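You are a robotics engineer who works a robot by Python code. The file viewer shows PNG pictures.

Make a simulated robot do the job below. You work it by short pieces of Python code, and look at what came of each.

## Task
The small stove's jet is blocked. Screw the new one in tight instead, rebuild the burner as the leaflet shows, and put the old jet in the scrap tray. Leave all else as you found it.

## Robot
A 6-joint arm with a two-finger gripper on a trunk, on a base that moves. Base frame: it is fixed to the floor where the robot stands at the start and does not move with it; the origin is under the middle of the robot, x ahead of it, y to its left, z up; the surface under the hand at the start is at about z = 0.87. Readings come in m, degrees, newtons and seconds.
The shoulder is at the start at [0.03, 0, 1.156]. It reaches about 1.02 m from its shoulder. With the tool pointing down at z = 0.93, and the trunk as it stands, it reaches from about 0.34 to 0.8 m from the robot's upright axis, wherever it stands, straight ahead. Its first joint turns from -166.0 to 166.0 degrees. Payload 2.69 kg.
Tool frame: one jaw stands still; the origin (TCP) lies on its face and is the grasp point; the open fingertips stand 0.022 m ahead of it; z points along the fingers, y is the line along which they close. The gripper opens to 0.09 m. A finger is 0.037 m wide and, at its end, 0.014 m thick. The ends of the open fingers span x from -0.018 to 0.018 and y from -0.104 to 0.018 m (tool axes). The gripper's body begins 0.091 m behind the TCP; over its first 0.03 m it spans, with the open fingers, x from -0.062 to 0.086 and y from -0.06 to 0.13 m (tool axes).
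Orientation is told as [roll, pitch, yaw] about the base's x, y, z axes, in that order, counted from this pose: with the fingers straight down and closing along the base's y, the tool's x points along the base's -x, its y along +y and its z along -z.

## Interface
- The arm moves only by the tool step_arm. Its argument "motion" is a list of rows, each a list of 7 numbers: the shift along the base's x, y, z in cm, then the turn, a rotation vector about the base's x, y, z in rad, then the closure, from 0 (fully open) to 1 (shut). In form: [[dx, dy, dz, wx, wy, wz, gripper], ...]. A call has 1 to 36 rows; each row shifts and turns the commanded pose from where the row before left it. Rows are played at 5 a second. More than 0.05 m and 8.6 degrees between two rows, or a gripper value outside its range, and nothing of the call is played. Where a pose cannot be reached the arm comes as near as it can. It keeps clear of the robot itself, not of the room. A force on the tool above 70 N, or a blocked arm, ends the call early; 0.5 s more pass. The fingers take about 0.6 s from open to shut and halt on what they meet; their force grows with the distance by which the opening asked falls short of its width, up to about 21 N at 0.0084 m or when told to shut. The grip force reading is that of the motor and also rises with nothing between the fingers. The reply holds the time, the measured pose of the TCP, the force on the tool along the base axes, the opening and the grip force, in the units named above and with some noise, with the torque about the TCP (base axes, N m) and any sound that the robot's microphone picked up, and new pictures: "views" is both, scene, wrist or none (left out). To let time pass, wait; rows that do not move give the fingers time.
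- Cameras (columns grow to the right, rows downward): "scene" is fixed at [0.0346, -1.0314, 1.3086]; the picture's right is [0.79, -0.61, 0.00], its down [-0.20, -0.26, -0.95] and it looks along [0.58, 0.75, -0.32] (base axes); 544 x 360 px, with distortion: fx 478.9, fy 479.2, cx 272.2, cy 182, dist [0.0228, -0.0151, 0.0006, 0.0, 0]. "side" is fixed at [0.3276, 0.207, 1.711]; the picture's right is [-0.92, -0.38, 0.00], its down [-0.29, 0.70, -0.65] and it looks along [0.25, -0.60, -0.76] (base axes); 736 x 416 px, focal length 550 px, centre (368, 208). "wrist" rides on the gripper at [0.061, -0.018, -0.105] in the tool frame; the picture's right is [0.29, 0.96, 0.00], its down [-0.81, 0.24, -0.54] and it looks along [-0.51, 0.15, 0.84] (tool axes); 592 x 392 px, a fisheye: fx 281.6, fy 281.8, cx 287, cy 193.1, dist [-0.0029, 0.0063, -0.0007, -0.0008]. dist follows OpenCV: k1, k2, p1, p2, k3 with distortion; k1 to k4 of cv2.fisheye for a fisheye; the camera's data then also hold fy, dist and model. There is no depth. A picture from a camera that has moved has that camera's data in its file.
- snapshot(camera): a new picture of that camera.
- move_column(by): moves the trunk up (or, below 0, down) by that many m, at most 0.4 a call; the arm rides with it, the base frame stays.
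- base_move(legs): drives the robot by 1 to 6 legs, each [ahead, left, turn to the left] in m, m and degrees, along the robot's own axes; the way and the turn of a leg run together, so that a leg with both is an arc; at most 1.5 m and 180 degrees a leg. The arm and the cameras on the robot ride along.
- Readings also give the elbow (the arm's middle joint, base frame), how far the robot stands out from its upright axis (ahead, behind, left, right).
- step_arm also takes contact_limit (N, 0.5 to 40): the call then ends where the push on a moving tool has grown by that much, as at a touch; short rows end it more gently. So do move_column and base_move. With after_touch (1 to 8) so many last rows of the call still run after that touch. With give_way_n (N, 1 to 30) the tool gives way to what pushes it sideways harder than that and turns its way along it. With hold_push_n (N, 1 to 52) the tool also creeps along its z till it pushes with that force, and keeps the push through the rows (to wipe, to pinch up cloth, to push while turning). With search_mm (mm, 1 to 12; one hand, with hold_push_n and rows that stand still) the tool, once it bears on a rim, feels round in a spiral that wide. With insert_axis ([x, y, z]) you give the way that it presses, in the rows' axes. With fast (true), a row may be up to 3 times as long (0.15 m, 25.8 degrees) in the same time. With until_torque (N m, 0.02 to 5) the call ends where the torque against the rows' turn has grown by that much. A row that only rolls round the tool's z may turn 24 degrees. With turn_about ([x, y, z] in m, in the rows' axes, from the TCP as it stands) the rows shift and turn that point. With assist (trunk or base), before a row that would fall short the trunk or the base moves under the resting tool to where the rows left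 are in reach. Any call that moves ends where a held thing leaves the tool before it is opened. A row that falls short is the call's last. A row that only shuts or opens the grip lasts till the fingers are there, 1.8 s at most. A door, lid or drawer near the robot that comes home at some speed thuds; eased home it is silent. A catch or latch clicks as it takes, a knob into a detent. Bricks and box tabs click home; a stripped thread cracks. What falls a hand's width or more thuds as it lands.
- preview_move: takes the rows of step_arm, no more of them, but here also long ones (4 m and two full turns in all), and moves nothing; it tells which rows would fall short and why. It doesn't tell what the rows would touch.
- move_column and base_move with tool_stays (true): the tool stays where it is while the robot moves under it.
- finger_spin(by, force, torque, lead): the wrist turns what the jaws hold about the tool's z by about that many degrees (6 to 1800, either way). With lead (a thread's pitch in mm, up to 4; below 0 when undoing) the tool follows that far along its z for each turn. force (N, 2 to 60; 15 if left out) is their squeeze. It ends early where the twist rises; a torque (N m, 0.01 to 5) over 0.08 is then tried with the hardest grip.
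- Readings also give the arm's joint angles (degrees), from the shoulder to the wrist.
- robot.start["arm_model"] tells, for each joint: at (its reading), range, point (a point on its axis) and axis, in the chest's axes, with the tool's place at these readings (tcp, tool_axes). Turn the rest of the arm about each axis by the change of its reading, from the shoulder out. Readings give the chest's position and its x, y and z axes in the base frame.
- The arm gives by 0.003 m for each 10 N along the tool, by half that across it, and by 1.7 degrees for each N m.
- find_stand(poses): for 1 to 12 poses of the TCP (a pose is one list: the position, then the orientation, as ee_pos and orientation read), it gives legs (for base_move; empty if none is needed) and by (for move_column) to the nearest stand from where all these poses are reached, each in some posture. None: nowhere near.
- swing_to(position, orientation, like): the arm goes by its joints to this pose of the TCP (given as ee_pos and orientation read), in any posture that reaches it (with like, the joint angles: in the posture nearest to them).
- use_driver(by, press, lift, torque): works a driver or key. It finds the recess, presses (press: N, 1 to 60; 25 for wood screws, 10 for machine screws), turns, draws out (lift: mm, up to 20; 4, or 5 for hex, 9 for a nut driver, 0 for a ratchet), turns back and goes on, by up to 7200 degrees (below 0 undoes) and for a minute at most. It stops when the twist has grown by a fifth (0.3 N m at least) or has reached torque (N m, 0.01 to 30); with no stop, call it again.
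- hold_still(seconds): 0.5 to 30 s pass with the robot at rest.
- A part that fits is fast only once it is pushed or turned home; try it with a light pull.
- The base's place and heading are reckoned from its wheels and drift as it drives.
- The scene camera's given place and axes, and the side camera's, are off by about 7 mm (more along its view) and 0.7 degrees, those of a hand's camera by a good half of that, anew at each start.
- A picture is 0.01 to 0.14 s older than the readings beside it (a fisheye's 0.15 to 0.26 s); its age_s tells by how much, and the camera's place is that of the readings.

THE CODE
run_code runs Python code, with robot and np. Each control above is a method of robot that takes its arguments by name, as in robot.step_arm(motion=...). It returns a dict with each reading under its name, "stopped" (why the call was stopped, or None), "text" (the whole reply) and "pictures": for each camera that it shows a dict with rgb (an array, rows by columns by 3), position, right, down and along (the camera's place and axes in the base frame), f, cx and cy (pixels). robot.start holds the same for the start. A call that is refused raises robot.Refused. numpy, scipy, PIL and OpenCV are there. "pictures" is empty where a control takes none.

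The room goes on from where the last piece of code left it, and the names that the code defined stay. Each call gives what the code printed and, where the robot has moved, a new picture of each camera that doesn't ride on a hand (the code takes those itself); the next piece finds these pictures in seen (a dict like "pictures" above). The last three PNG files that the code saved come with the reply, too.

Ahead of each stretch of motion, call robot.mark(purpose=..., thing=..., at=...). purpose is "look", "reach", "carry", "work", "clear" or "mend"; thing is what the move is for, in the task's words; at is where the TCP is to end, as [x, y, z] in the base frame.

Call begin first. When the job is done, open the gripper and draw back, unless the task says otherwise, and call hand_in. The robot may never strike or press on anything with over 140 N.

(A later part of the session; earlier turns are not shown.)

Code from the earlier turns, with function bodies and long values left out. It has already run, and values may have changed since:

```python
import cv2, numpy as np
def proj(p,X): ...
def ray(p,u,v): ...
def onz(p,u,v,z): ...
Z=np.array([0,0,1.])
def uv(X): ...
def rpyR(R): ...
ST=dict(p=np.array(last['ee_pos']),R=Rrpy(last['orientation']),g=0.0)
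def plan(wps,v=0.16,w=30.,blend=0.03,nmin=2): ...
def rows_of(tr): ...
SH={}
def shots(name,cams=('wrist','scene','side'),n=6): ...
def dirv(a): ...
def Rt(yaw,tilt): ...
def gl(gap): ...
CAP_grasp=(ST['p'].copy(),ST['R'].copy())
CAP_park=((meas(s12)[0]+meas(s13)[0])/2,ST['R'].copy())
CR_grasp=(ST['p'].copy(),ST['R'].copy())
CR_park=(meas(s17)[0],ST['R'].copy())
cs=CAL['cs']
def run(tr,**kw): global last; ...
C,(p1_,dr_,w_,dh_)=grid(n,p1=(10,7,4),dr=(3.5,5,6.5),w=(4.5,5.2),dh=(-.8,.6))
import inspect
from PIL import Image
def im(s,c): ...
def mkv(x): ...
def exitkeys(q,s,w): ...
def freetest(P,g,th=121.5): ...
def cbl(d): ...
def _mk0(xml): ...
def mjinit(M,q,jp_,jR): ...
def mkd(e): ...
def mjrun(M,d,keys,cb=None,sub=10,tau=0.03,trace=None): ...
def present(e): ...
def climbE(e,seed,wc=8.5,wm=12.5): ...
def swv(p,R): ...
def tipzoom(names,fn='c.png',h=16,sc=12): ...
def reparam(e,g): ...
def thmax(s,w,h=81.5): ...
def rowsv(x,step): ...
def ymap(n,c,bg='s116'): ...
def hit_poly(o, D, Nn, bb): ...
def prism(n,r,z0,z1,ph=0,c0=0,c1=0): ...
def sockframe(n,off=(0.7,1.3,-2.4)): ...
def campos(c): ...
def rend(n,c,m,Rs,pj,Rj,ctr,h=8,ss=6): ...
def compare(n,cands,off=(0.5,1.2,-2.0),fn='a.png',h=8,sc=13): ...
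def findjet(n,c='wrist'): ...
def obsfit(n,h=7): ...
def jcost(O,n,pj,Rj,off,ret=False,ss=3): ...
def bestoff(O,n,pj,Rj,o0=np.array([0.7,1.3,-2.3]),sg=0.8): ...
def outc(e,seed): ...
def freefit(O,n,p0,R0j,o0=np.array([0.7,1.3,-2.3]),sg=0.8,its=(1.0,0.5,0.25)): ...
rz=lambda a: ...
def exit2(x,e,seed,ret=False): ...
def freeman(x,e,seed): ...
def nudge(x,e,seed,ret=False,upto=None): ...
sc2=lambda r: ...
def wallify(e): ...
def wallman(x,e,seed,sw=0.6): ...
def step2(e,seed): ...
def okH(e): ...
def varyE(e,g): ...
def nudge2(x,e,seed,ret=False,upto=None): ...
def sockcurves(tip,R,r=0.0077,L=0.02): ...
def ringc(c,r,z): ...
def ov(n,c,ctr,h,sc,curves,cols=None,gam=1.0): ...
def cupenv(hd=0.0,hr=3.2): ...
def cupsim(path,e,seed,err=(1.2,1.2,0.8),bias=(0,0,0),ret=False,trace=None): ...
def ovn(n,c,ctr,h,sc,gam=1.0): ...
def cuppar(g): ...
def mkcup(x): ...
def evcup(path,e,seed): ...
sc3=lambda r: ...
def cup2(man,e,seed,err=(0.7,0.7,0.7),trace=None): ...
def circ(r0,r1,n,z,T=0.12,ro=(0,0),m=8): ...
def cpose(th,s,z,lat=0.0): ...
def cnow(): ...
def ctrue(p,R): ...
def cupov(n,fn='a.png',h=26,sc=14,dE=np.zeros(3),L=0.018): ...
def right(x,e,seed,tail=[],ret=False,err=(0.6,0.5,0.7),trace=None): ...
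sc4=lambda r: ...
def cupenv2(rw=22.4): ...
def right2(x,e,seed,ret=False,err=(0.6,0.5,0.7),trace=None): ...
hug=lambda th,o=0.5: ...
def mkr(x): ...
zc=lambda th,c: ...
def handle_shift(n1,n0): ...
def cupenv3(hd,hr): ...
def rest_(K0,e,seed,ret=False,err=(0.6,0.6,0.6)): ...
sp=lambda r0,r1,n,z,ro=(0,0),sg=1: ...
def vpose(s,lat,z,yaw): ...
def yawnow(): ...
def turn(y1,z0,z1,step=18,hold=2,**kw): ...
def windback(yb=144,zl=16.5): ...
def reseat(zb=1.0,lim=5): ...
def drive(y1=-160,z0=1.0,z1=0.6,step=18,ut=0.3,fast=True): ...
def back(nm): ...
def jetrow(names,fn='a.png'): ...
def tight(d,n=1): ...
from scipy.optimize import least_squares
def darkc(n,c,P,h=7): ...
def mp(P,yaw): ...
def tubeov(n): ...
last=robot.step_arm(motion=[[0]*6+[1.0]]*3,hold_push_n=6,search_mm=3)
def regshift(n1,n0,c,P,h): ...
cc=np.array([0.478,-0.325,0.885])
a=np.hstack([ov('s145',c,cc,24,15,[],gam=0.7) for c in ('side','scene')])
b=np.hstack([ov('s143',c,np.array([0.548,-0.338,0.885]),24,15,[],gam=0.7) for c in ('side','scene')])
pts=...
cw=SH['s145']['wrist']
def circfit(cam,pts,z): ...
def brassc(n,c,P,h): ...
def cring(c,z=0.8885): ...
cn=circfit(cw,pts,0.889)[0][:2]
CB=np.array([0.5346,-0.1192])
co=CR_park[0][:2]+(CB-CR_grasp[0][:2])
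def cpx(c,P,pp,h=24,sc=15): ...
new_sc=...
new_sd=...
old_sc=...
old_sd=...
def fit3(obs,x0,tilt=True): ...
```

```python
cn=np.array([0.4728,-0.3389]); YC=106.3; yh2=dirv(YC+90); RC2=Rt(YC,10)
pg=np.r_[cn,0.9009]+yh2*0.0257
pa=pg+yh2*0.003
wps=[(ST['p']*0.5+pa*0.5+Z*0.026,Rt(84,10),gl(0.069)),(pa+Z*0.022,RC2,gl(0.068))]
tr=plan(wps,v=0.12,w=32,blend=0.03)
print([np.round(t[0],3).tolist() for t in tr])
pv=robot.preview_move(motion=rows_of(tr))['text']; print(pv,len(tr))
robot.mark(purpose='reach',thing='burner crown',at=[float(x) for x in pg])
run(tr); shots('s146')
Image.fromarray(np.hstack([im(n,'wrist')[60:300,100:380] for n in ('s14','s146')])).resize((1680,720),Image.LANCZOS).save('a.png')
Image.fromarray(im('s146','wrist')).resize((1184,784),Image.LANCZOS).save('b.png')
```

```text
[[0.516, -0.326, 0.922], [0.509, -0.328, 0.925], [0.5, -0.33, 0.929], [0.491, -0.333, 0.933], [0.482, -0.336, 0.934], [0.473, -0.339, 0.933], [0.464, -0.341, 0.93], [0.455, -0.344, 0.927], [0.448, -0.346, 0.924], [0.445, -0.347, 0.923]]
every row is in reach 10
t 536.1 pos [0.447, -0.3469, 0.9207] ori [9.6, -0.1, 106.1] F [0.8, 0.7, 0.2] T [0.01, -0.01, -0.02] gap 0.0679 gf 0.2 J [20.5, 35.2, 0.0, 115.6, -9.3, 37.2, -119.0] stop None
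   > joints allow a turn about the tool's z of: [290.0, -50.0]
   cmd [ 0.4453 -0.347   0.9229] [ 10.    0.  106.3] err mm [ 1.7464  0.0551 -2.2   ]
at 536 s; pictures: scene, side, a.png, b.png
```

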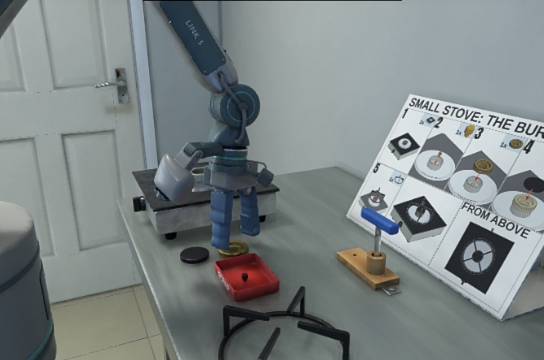

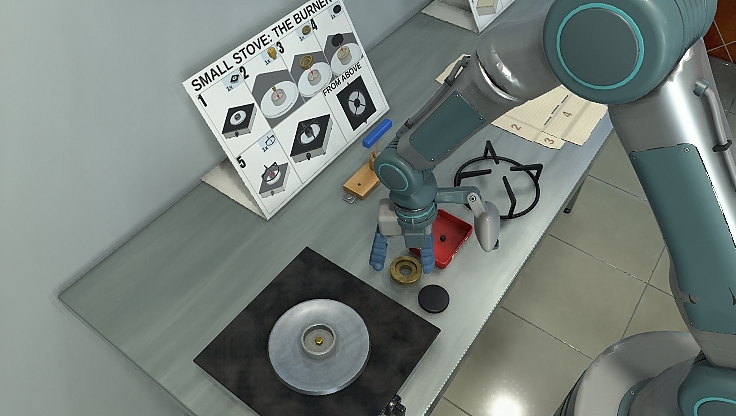

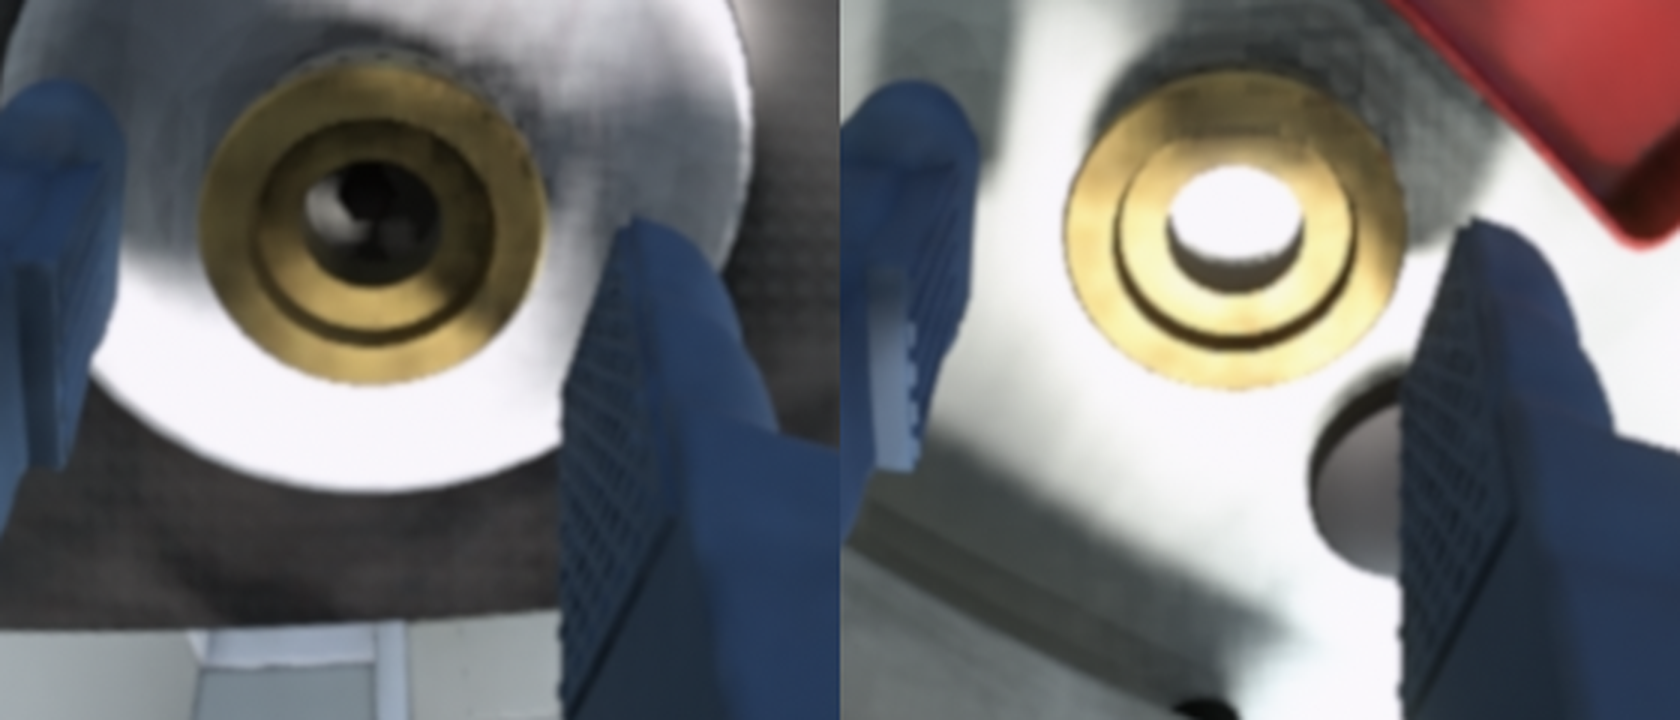

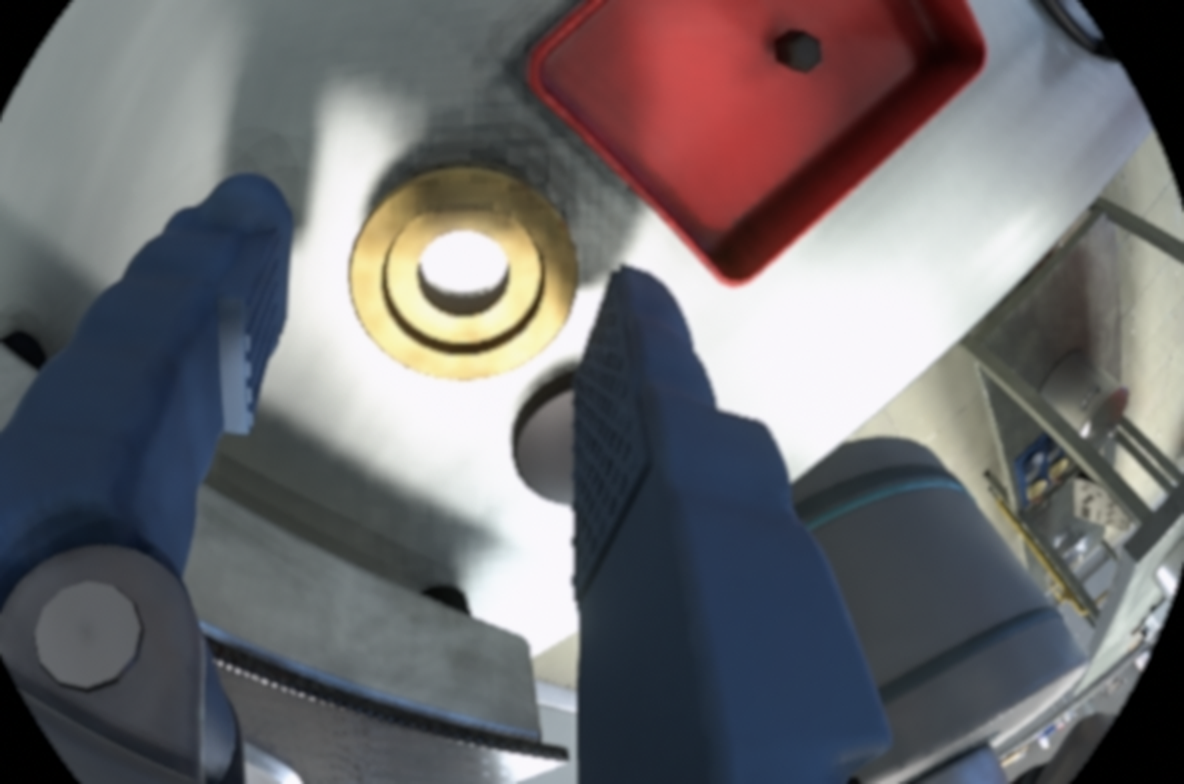

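```python
pg=pg+yh2*0.0017; pa=pg+yh2*0.003
tr=[(pa+Z*0.019-yh2*0.0005,RC2,gl(0.068)),(pa+Z*0.0145,RC2,gl(0.068)),(pa+Z*0.0095,RC2,gl(0.067)),(pa+Z*0.0045,RC2,gl(0.067)),(pa+Z*0.0005,RC2,gl(0.066))]
robot.mark(purpose='reach',thing='burner crown',at=[float(x) for x in pg])
run(tr,contact_limit=3)
if not last['stopped']:
    run([(pg+yh2*0.0015+Z*0.0005,RC2,gl(0.060)),(pg+Z*0.0005,RC2,gl(0.054)),(pg+Z*0.0005,RC2,gl(0.048)),(pg+Z*0.0005,RC2,gl(0.048))])
shots('s147')
Image.fromarray(np.hstack([im(n,'wrist')[60:300,100:380] for n in ('s17','s147')])).resize((1680,720),Image.LANCZOS).save('a.png')
```

```text
t 537.7 pos [0.4424, -0.3468, 0.8999] ori [9.7, -0.1, 106.3] F [-0.5, -0.2, -1.2] T [0.02, -0.03, 0.02] gap 0.0659 gf 0.0 J [20.5, 37.5, 0.0, 116.0, -10.1, 34.5, -118.4] stop None
   > joints allow a turn about the tool's z of: [290.0, -50.0]
   cmd [ 0.4436 -0.3474  0.9014] [ 10.    0.  106.3] err mm [-1.2219  0.6323 -1.5   ]
t 539.1 pos [0.4449, -0.3464, 0.9011] ori [9.5, 0.1, 106.2] F [0.0, 0.3, 0.3] T [0.0, -0.01, 0.0] gap 0.0571 gf 20.5 J [20.3, 37.4, 0.0, 115.9, -10.3, 34.6, -118.0] stop None
   > mean force: [-0.34, 0.04, 0.23]
   > joints allow a turn about the tool's z of: [290.0, -50.0]
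   cmd [ 0.4465 -0.3466  0.9014] [ 10.    0.  106.3] err mm [-1.6013  0.1903 -0.3   ]
at 539 s; pictures: scene, side, a.png
```

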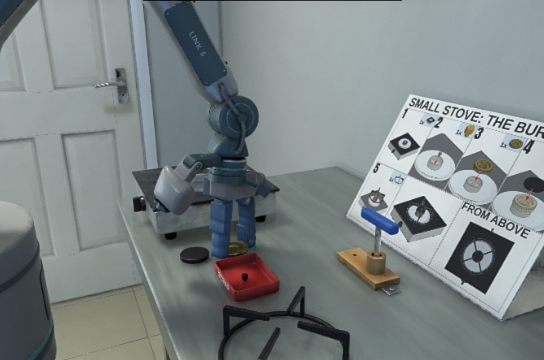

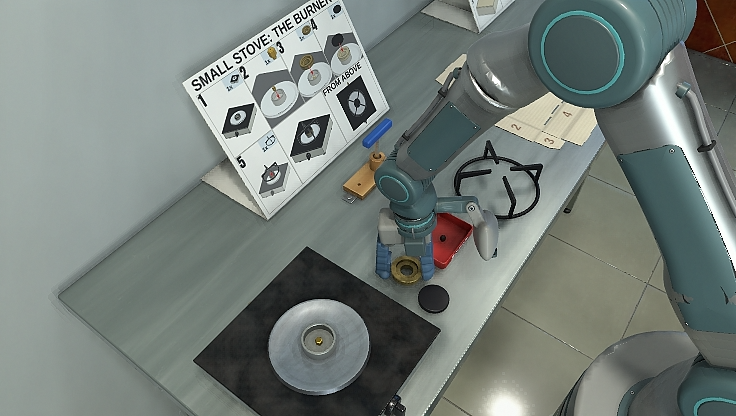

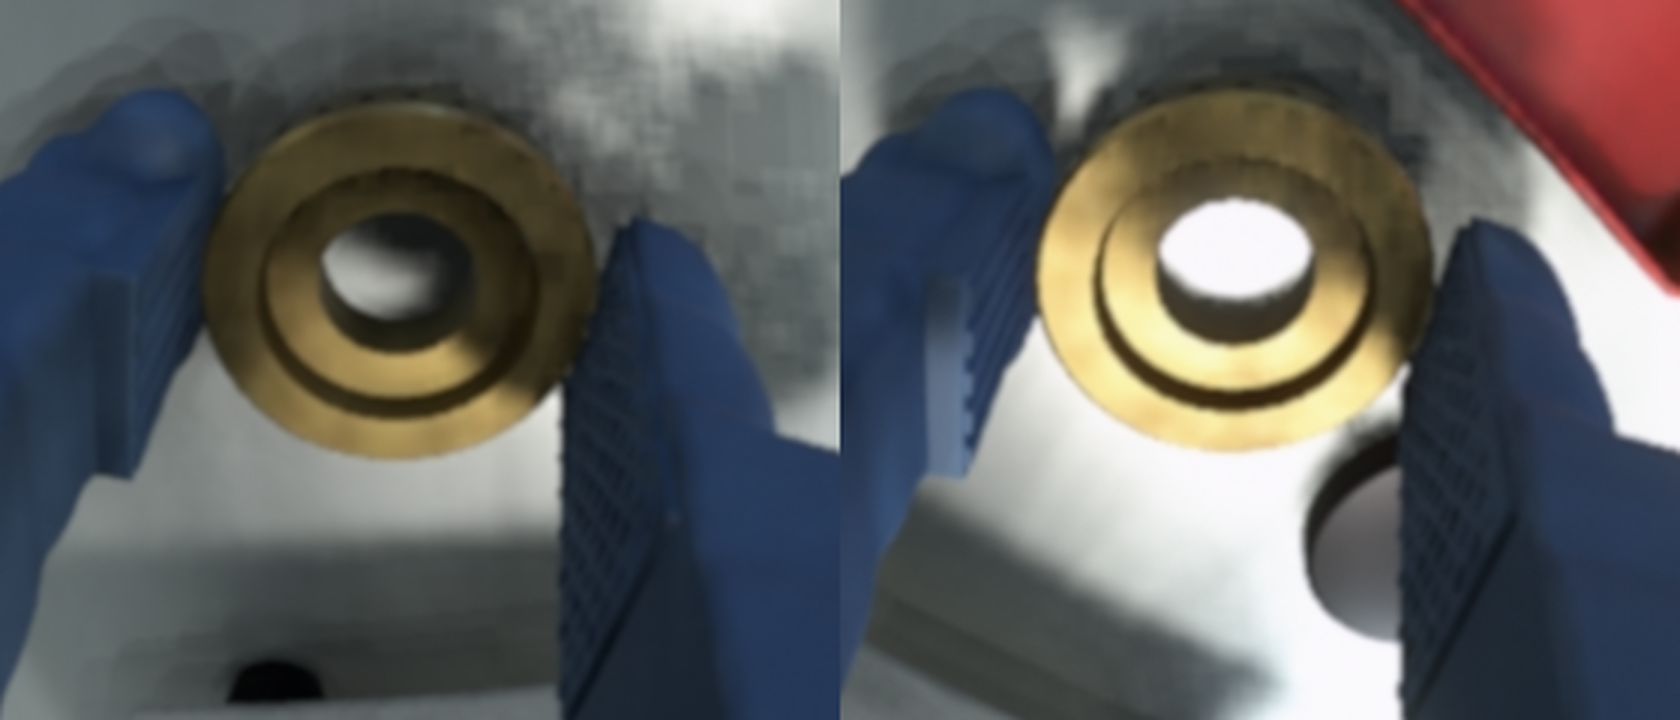

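```python
CUP=np.array([0.5348,-0.1195]); G_=gl(0.048)
p0=ST['p'].copy(); pt=np.r_[p0[:2]+CUP-cn-yh2[:2]*0.0005,0.9958]
wps=[(p0+Z*0.075,RC2,G_),(p0*0.72+pt*0.28+Z*(1.028-(p0[2]*0.72+pt[2]*0.28)),RC2,G_),(pt+Z*0.032,RC2,G_),(pt+Z*0.011,RC2,G_)]
tr=plan(wps,v=0.13,w=30,blend=0.025)
print([np.round(uv(t[0]),3).tolist() for t in tr])
pv=robot.preview_move(motion=rows_of(tr))['text']; print(pv,len(tr))
robot.mark(purpose='carry',thing='burner crown',at=[float(x) for x in pt])
run(tr); shots('s148')
zt=0.888+(ST['p'][2]-0.9014)
Image.fromarray(np.hstack([ov('s148',c,np.r_[CUP,0.985],30,13,[ringc(CUP,0.029,zt),ringc(CUP,0.0195,zt),ringc(CUP,0.0224,0.9705)],['red','red','lime'],gam=0.75) for c in ('side','scene')])).save('a.png')
Image.fromarray(np.hstack([im(n,'wrist')[60:300,100:380] for n in ('s15','s148')])).resize((1680,720),Image.LANCZOS).save('b.png')
```

```text
[[0.516, -0.231, 0.907], [0.516, -0.231, 0.921], [0.516, -0.231, 0.942], [0.516, -0.229, 0.963], [0.516, -0.221, 0.981], [0.517, -0.207, 0.996], [0.517, -0.19, 1.01], [0.518, -0.172, 1.021], [0.519, -0.152, 1.027], [0.52, -0.131, 1.028], [0.521, -0.109, 1.028], [0.521, -0.087, 1.028], [0.522, -0.065, 1.028], [0.523, -0.043, 1.028], [0.524, -0.022, 1.027], [0.524, -0.007, 1.022], [0.525, -0.003, 1.012], [0.525, -0.003, 1.007]]
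every row is in reach 18
t 543.8 pos [0.509, -0.1262, 1.0057] ori [9.5, 0.2, 106.1] F [-0.4, 0.0, -1.9] T [0.0, 0.03, -0.01] gap 0.0571 gf 20.8 J [-5.8, 29.2, 0.0, 108.0, -2.5, 51.9, -99.0] stop None
   > joints allow a turn about the tool's z of: [270.0, -70.0]
   cmd [ 0.509  -0.127   1.0068] [ 10.    0.  106.3] err mm [ 0.0188  0.8499 -1.1   ]
at 544 s; pictures: scene, side, a.png, b.png
```

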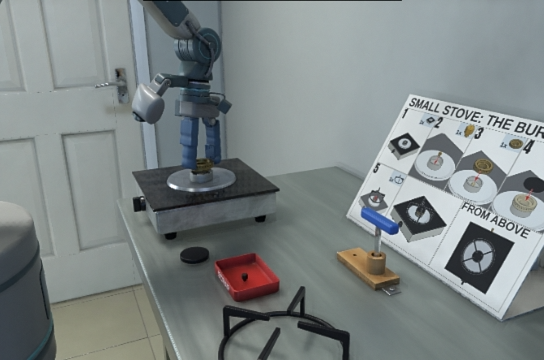

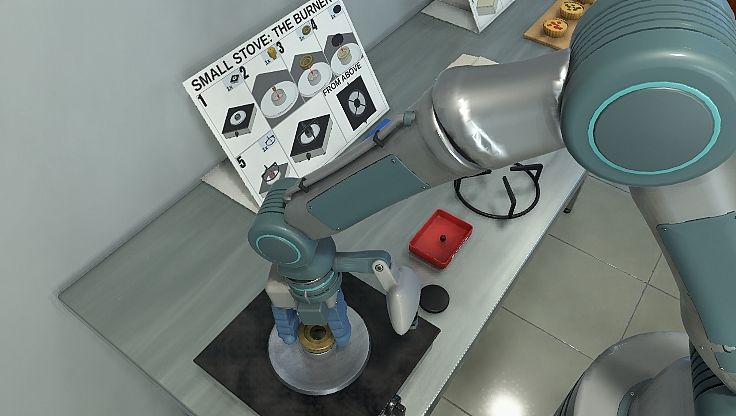

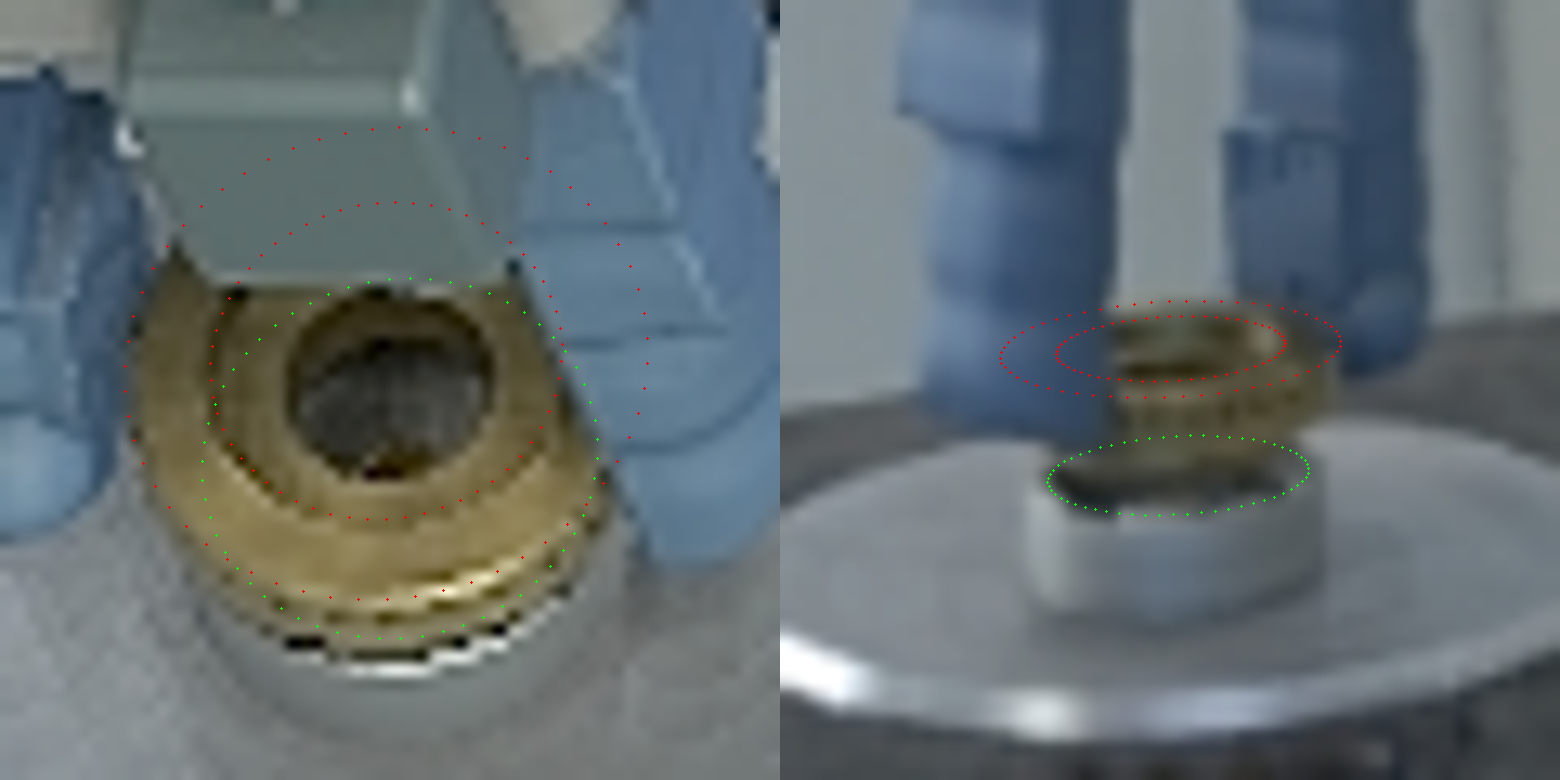

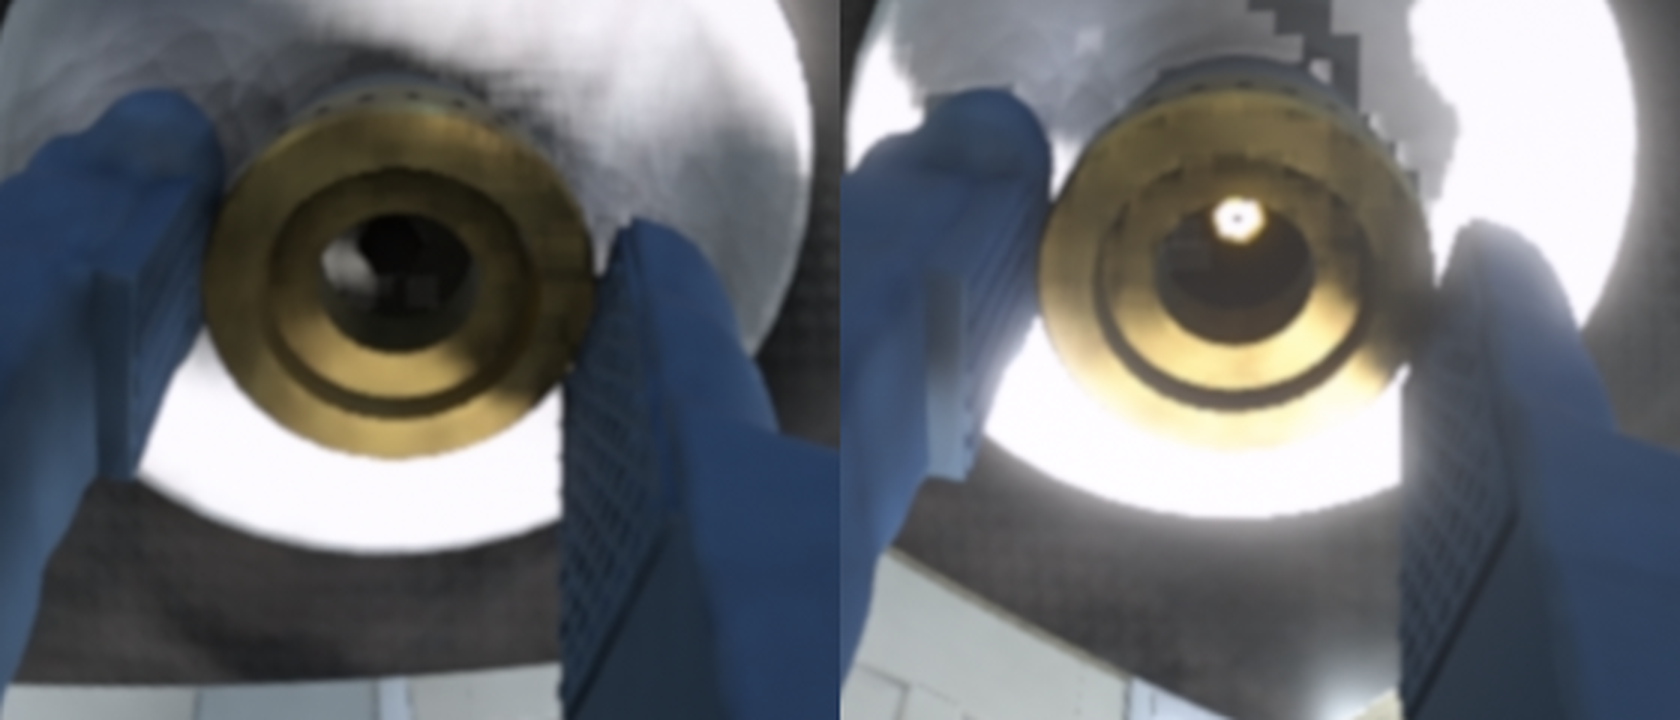

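```python
import inspect
robot.mark(purpose="carry", thing="burner crown onto the cup", at=[0.509,-0.127,0.9955])
tr=[(np.array([0.509,-0.127,z]),RC2,G_) for z in (1.0045,1.002,1.000,0.998,0.9965,0.9952)]
r=run(tr,contact_limit=3.5)
print(r['text'])
shots('s149')
Image.fromarray(np.hstack([im('s148','wrist'),im('s149','wrist')])).save('/tmp/a.png')
```

```text
t 545.6 pos [0.5086, -0.1258, 0.9948] ori [9.6, 0.2, 106.1] F [-0.5, -0.6, -0.2] T [0.0, 0.04, -0.01] gap 0.0571 gf 20.6 J [-5.8, 30.3, 0.0, 108.3, -2.6, 50.6, -98.9] stop stopped in row 6: the force on the tool changed by as much as was asked; the commanded pose now lies on the row's line, as far along as the tool got
   > joints allow a turn about the tool's z of: [270.0, -70.0]
   > stopped in row 6: the force on the tool changed by as much as was asked; the commanded pose now lies on the row's line, as far along as the tool got
   cmd [ 0.509  -0.127   0.9952] [ 10.    0.  106.3] err mm [-0.4  1.2 -0.4]
   stopped at [ 0.509 -0.127  0.995]
t: 545.6
ee_pos: [0.5086, -0.1258, 0.9948]
orientation: [9.6, 0.2, 106.1]
wrist_force: [-0.5, -0.6, -0.2]
wrist_torque: [0.0, 0.04, -0.01]
finger_gap: 0.0571
finger_force: 20.6
joint angles: [-5.8, 30.3, 0.0, 108.3, -2.6, 50.6, -98.9]
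elbow: [0.269, -0.1433, 1.4878]
joints allow a turn about the tool's z of: [270.0, -70.0]
trunk travel left (down, up): [-0.225, 0.315]
robot x, y, heading: [-0.0012, -0.1664, -0.3]
stands out: [0.601, 0.27, 0.27, 0.27]
chest position: [0.0025, -0.1637, 1.155]
chest axes: [[1.0, -0.0054, -0.003], [0.0054, 1.0, -0.0002], [0.003, 0.0002, 1.0]]
stopped in row 6: the force on the tool changed by as much as was asked; the commanded pose now lies on the row's line, as far along as the tool got
at 546 s; pictures: scene, side, a.png
```

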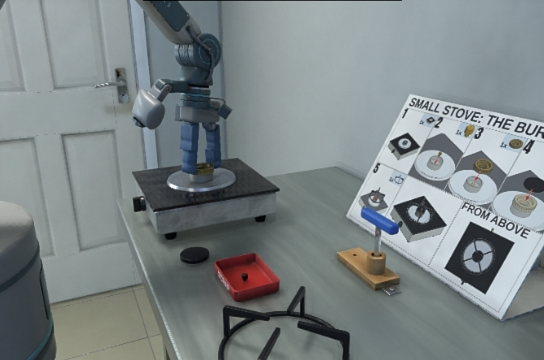

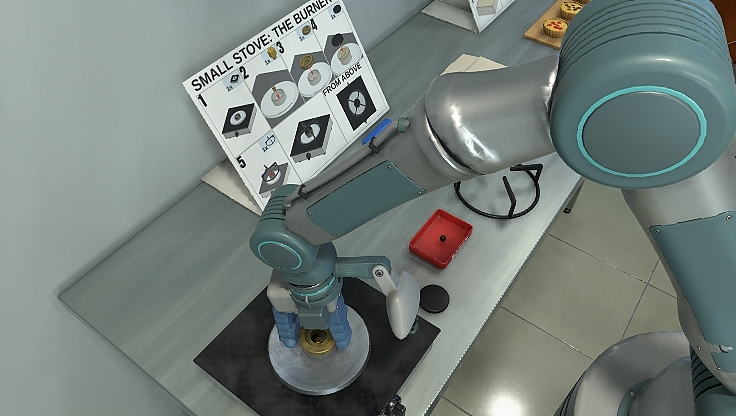

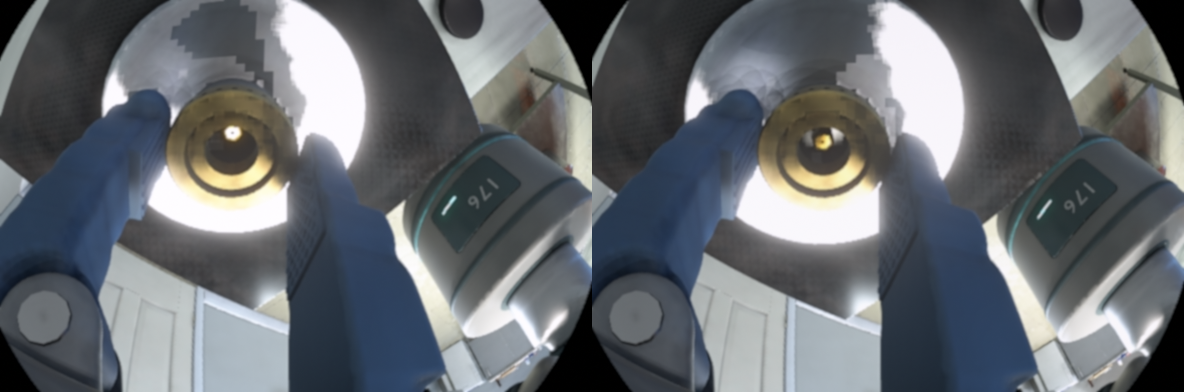

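```python
for k in list(SH.keys())[:22]:
    d=SH[k]
    try: print(k, np.round(d['cmd'][0],4), rpyR(d['cmd'][1]), d['r'].get('finger_gap'), [c for c in d if c not in('r','cmd')])
    except Exception as e: print(k,e,list(d.keys()))
```

```text
s1 [ 0.2721 -0.4928  1.2127] [ 0.2  0.2 -0.2] 0.0901 ['wrist', 'scene', 'side']
s2 [ 0.4877 -0.1407  1.07  ] [ 0.   0.  31.3] 0.0546 ['wrist', 'scene', 'side']
s0 'cmd' ['wrist', 'scene', 'side', 'r']
s3 [ 0.489  -0.1459  1.004 ] [ 0.   0.  31.5] 0.0252 ['wrist', 'scene', 'side']
s4 [ 0.4868 -0.1423  1.004 ] [ 0.   0.  31.5] 0.0252 ['wrist', 'scene', 'side', 'pose']
s5 [ 0.4863 -0.1434  1.0049] [ 0.1646 -0.2286 31.4489] 0.0059 ['wrist', 'scene', 'side']
s6 [ 0.4863 -0.1434  1.0699] [ 0.1646 -0.2286 31.4489] 0.0059 ['wrist', 'scene', 'side']
s7 [ 0.3252 -0.6389  0.9244] [ 0.1 -0.2 31.3] 0.0057 ['wrist', 'scene', 'side', 'pose']
s8 [ 0.5103 -0.1063  1.0337] [ 9. -0. 62.] 0.0677 ['wrist', 'scene', 'side', 'pose']
s9 [ 0.5103 -0.1072  1.0069] [ 9.  0. 62.] 0.0624 ['wrist', 'scene', 'side', 'pose']
s10 [ 0.513  -0.1079  1.006 ] [10.  0. 62.] 0.0514 ['wrist', 'scene', 'side', 'pose']
s11 [ 0.5128 -0.1079  1.0313] [ 9.9798 -0.0017 62.1199] 0.0514 ['wrist', 'scene', 'side', 'pose']
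s12 [ 0.3878 -0.2939  0.8988] [10.1  0.1 62.3] 0.0514 ['wrist', 'scene', 'side', 'pose']
s13 [ 0.3876 -0.2946  0.8987] [10.1  0.1 62.3] 0.0514 ['wrist', 'scene', 'side']
s14 [ 0.5065 -0.1052  1.0155] [10.  0. 62.] 0.07 ['wrist', 'scene', 'side', 'pose']
s15 [ 0.5107 -0.1074  0.9955] [10.  0. 62.] 0.0557 ['wrist', 'scene', 'side', 'pose']
s16 [ 0.5106 -0.1074  1.0305] [10.0367 -0.0192 61.9622] 0.0557 ['wrist', 'scene', 'side', 'pose']
s17 [ 0.5231 -0.3258  0.9008] [10.1  0.1 61.8] 0.0557 ['wrist', 'scene', 'side', 'pose']
s18 [ 0.6052 -0.5589  1.029 ] [ 0.   0.  76.3] 0.0494 ['wrist', 'scene', 'side', 'pose']
s19 [ 0.6058 -0.5583  0.9835] [ 0.   0.  76.3] 0.0355 ['wrist', 'scene', 'side', 'pose']
s20 [ 0.6097 -0.5597  0.9835] [ 0.   0.  76.3] 0.0173 ['wrist', 'scene', 'side', 'pose']
s21 [ 0.6101 -0.5594  1.0434] [ 0.0466  0.0011 76.3679] 0.0173 ['wrist', 'scene', 'side', 'pose']
at 546 s; pictures: none, as the robot has not moved
```

```python
C=np.array([0.5348,-0.1195,0.975])
rows=[]
for c in ('scene','side'):
    rows.append(np.hstack([ov(n,c,C,28,7,[ringc([0.5348,-0.1195],0.028,0.9705)[::3]],gam=0.75) for n in ('s12','s15','s149')]))
Image.fromarray(np.vstack(rows)).save('/tmp/a.png')
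A=im('s0','scene')[85:320,340:544]
Image.fromarray(A).resize((204*5,235*5),Image.BICUBIC).save('/tmp/b.png')
```

```text
at 546 s; pictures: a.png, b.png
```

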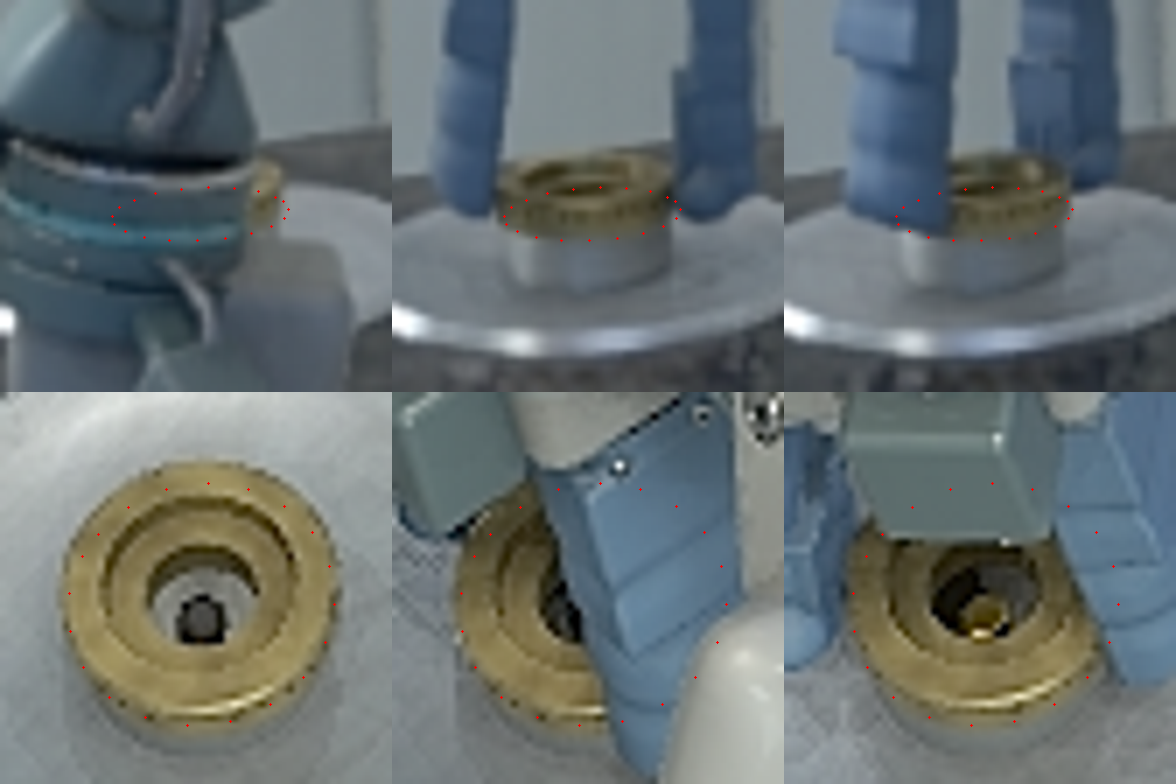

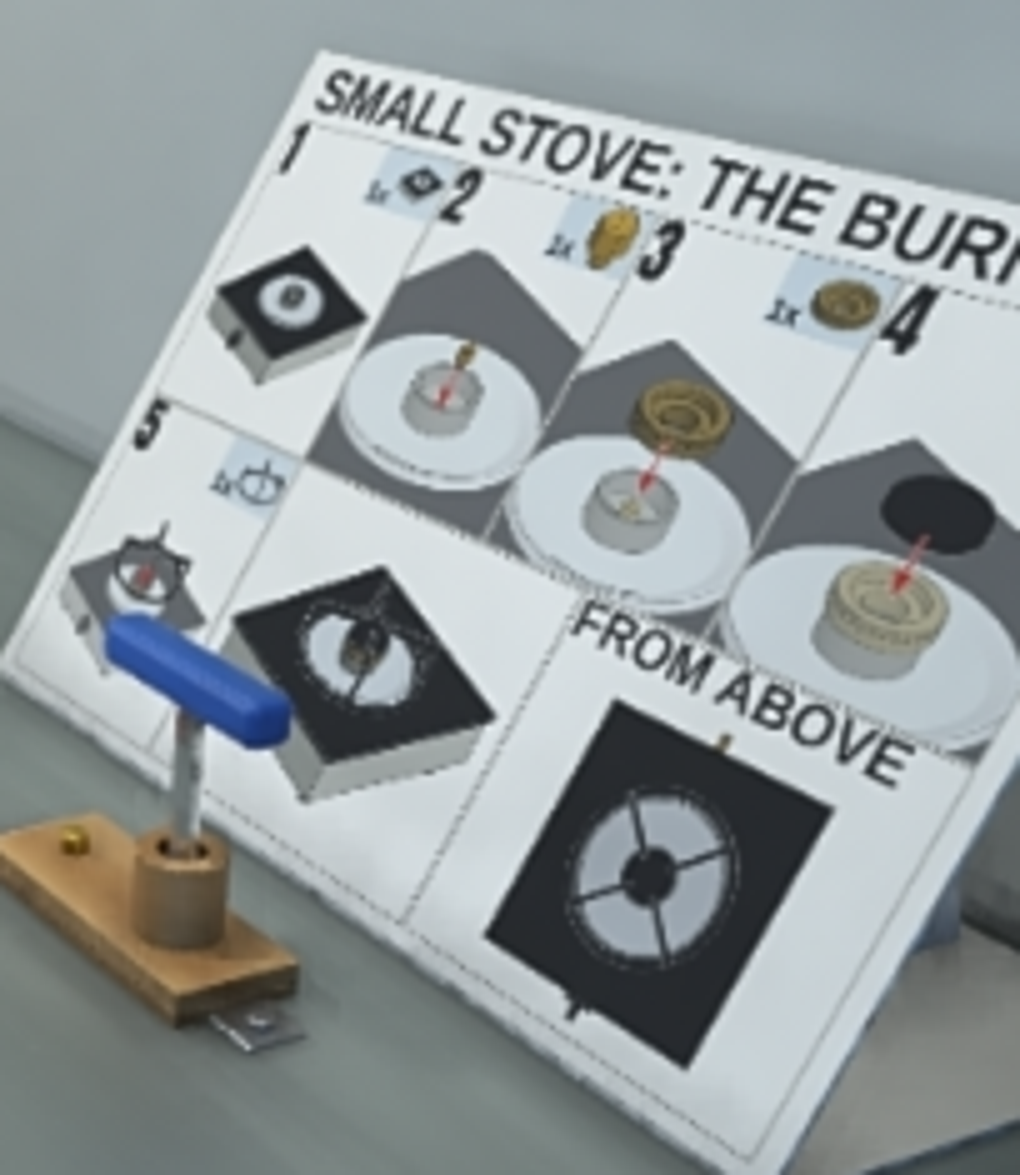

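```python
print(CAP_park[0],rpyR(CAP_park[1]),CAP_grasp[0],rpyR(CAP_grasp[1]))
Pc=np.array([0.409,-0.3056,0.879])
for n0 in ('s143','s19','s20'):
  for c in ('scene','side'):
    print(n0,c,regshift('s149',n0,c,Pc,16),regshift('s149',n0,c,np.array([0.37,-0.61,0.9]),35))
rows=[]
for c in ('scene','side'):
    rows.append(np.hstack([ov(n,c,Pc,28,7,[ringc([0.409,-0.3056],0.026,0.881)[::2]],gam=0.75) for n in ('s13','s15','s149')]))
Image.fromarray(np.vstack(rows)).save('/tmp/a.png')
Image.fromarray(np.vstack([np.hstack([im('s9','wrist'),im('s10','wrist')]),np.hstack([im('s11','wrist'),im('s13','wrist')])])).save('/tmp/b.png')
```

```text
[ 0.3873 -0.2943  0.8996] [10.1  0.1 62.3] [ 0.5128 -0.1079  1.0063] [ 9.9798 -0.0017 62.1199]
s143 scene (array([-0.05,  0.09], dtype=float32), 0.901) (array([ 0.1 , -0.08], dtype=float32), 0.938)
s143 side (array([ 0.66, -0.11], dtype=float32), 0.945) (array([0.08, 0.25], dtype=float32), 0.561)
s19 scene (array([-0.05,  0.09], dtype=float32), 0.901) (array([ 0.09, -0.08], dtype=float32), 0.939)
s19 side (array([ 0.68, -0.13], dtype=float32), 0.945) (array([0.08, 0.26], dtype=float32), 0.564)
s20 scene (array([-0.02,  0.11], dtype=float32), 0.902) (array([ 0.1 , -0.06], dtype=float32), 0.942)
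s20 side (array([ 0.66, -0.13], dtype=float32), 0.945) (array([0.06, 0.22], dtype=float32), 0.563)
at 546 s; pictures: a.png, b.png
```

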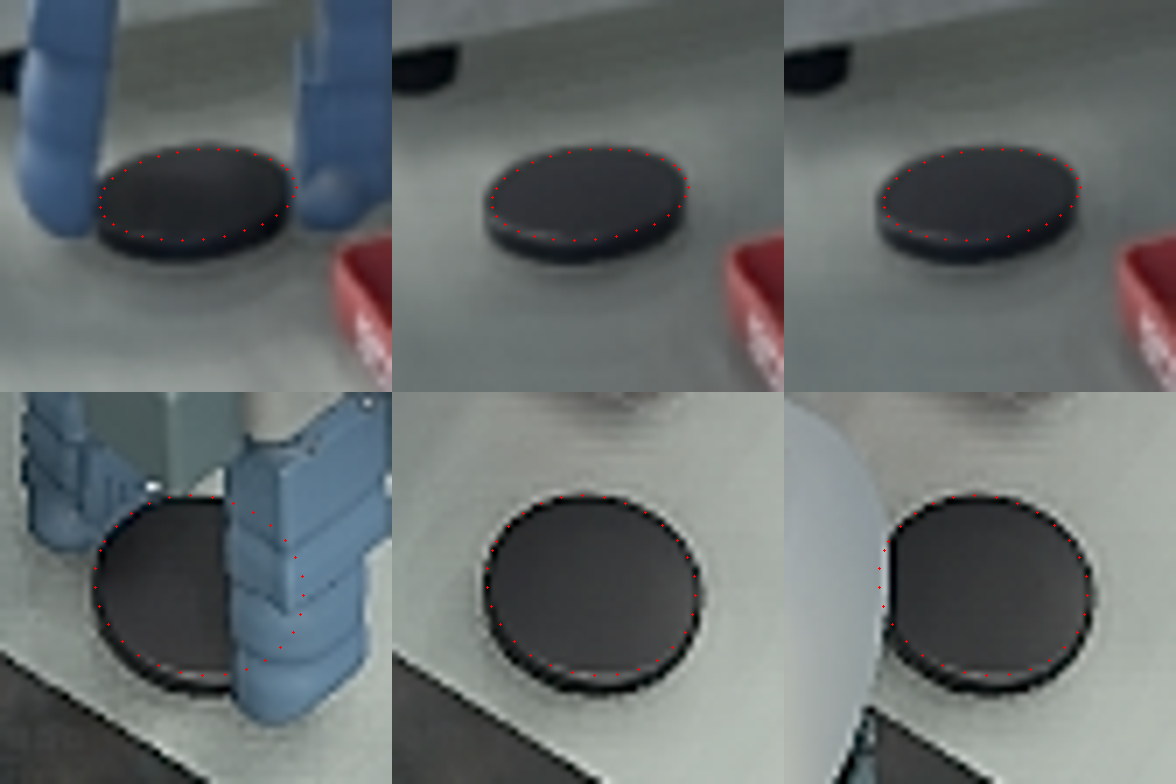

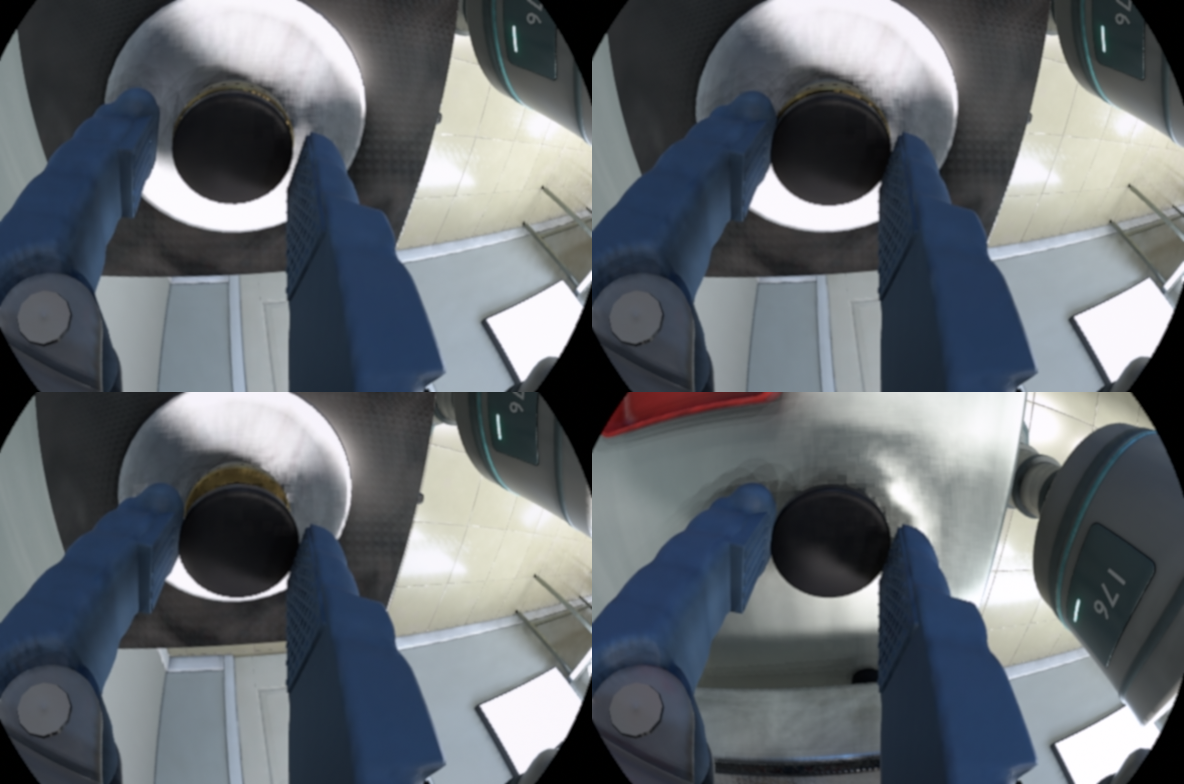

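```python
yh=np.array(dirv(152.3)); yh=np.r_[yh,0][:3]; yh2=np.r_[np.array(yh2),0][:3]
RCAP=Rt(62.3,10)
p0=ST['p'].copy()
robot.mark(purpose="clear", thing="burner crown", at=[0.506,-0.128,1.03])
tr=[(p0,RC2,gl(0.054)),(p0+0.0005*yh2,RC2,gl(0.058)),(p0+0.0017*yh2,RC2,gl(0.063)),(p0+0.003*yh2,RC2,gl(0.068)),(p0+0.003*yh2,RC2,gl(0.068))]
tr+=[(p0+0.003*yh2+[0,0,dz],RC2,gl(0.068)) for dz in (0.003,0.010,0.022)]
r=run(tr)
print(r['finger_gap'])
hov=CAP_park[0]+0.0035*yh+[0,0,0.022]
robot.mark(purpose="reach", thing="burner cap", at=[float(x) for x in hov])
tr=plan([([0.506,-0.128,1.04],RC2,gl(0.068)),([0.40,-0.275,1.02],Rt(66,10),gl(0.066)),([hov[0],hov[1],0.97],RCAP,gl(0.065)),(hov,RCAP,gl(0.065))],v=0.16,w=35,blend=0.02)
print(robot.preview_move(motion=rows_of(tr))['text'])
r=run(tr)
shots('s150')
Image.fromarray(np.hstack([im('s13','wrist'),im('s150','wrist')])).save('/tmp/a.png')
rows=[]
for c in ('scene','side'):
    rows.append(np.hstack([ov(n,c,Pc+[0,0,0.01],36,6,[ringc([0.409,-0.3056],0.026,0.881)[::2]],gam=0.75) for n in ('s13','s150')]))
Image.fromarray(np.vstack(rows)).save('/tmp/b.png')
rows=[]
for c in ('scene','side'):
    rows.append(np.hstack([ov(n,c,C,28,7,[ringc([0.5348,-0.1195],0.028,0.9705)[::3]],gam=0.75) for n in ('s12','s15','s150')]))
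Image.fromarray(np.vstack(rows)).save('/tmp/c.png')
```

```text
t 547.7 pos [0.5057, -0.1283, 1.0157] ori [9.7, 0.3, 106.2] F [0.4, -0.2, 0.5] T [0.01, 0.04, 0.02] gap 0.0684 gf 0.0 J [-5.7, 28.0, 0.0, 108.1, -2.5, 53.2, -99.2] stop None
   > joints allow a turn about the tool's z of: [270.0, -70.0]
   cmd [ 0.5061 -0.1278  1.017 ] [ 10.    0.  106.3] err mm [-0.4209 -0.4589 -1.29  ]
0.0684
every row is in reach
t 551.7 pos [0.3844, -0.2905, 0.9229] ori [9.6, 0.4, 62.3] F [-1.2, -0.5, 0.2] T [-0.01, 0.01, 0.0] gap 0.0647 gf 0.0 J [20.0, 29.5, 0.0, 128.1, 1.8, 31.9, -84.3] stop None
   > joints allow a turn about the tool's z of: [250.0, -80.0]
   cmd [ 0.3842 -0.2927  0.9216] [10.   0.  62.3] err mm [0.2048 2.1633 1.3162]
at 552 s; pictures: scene, side, a.png, b.png, c.png
```

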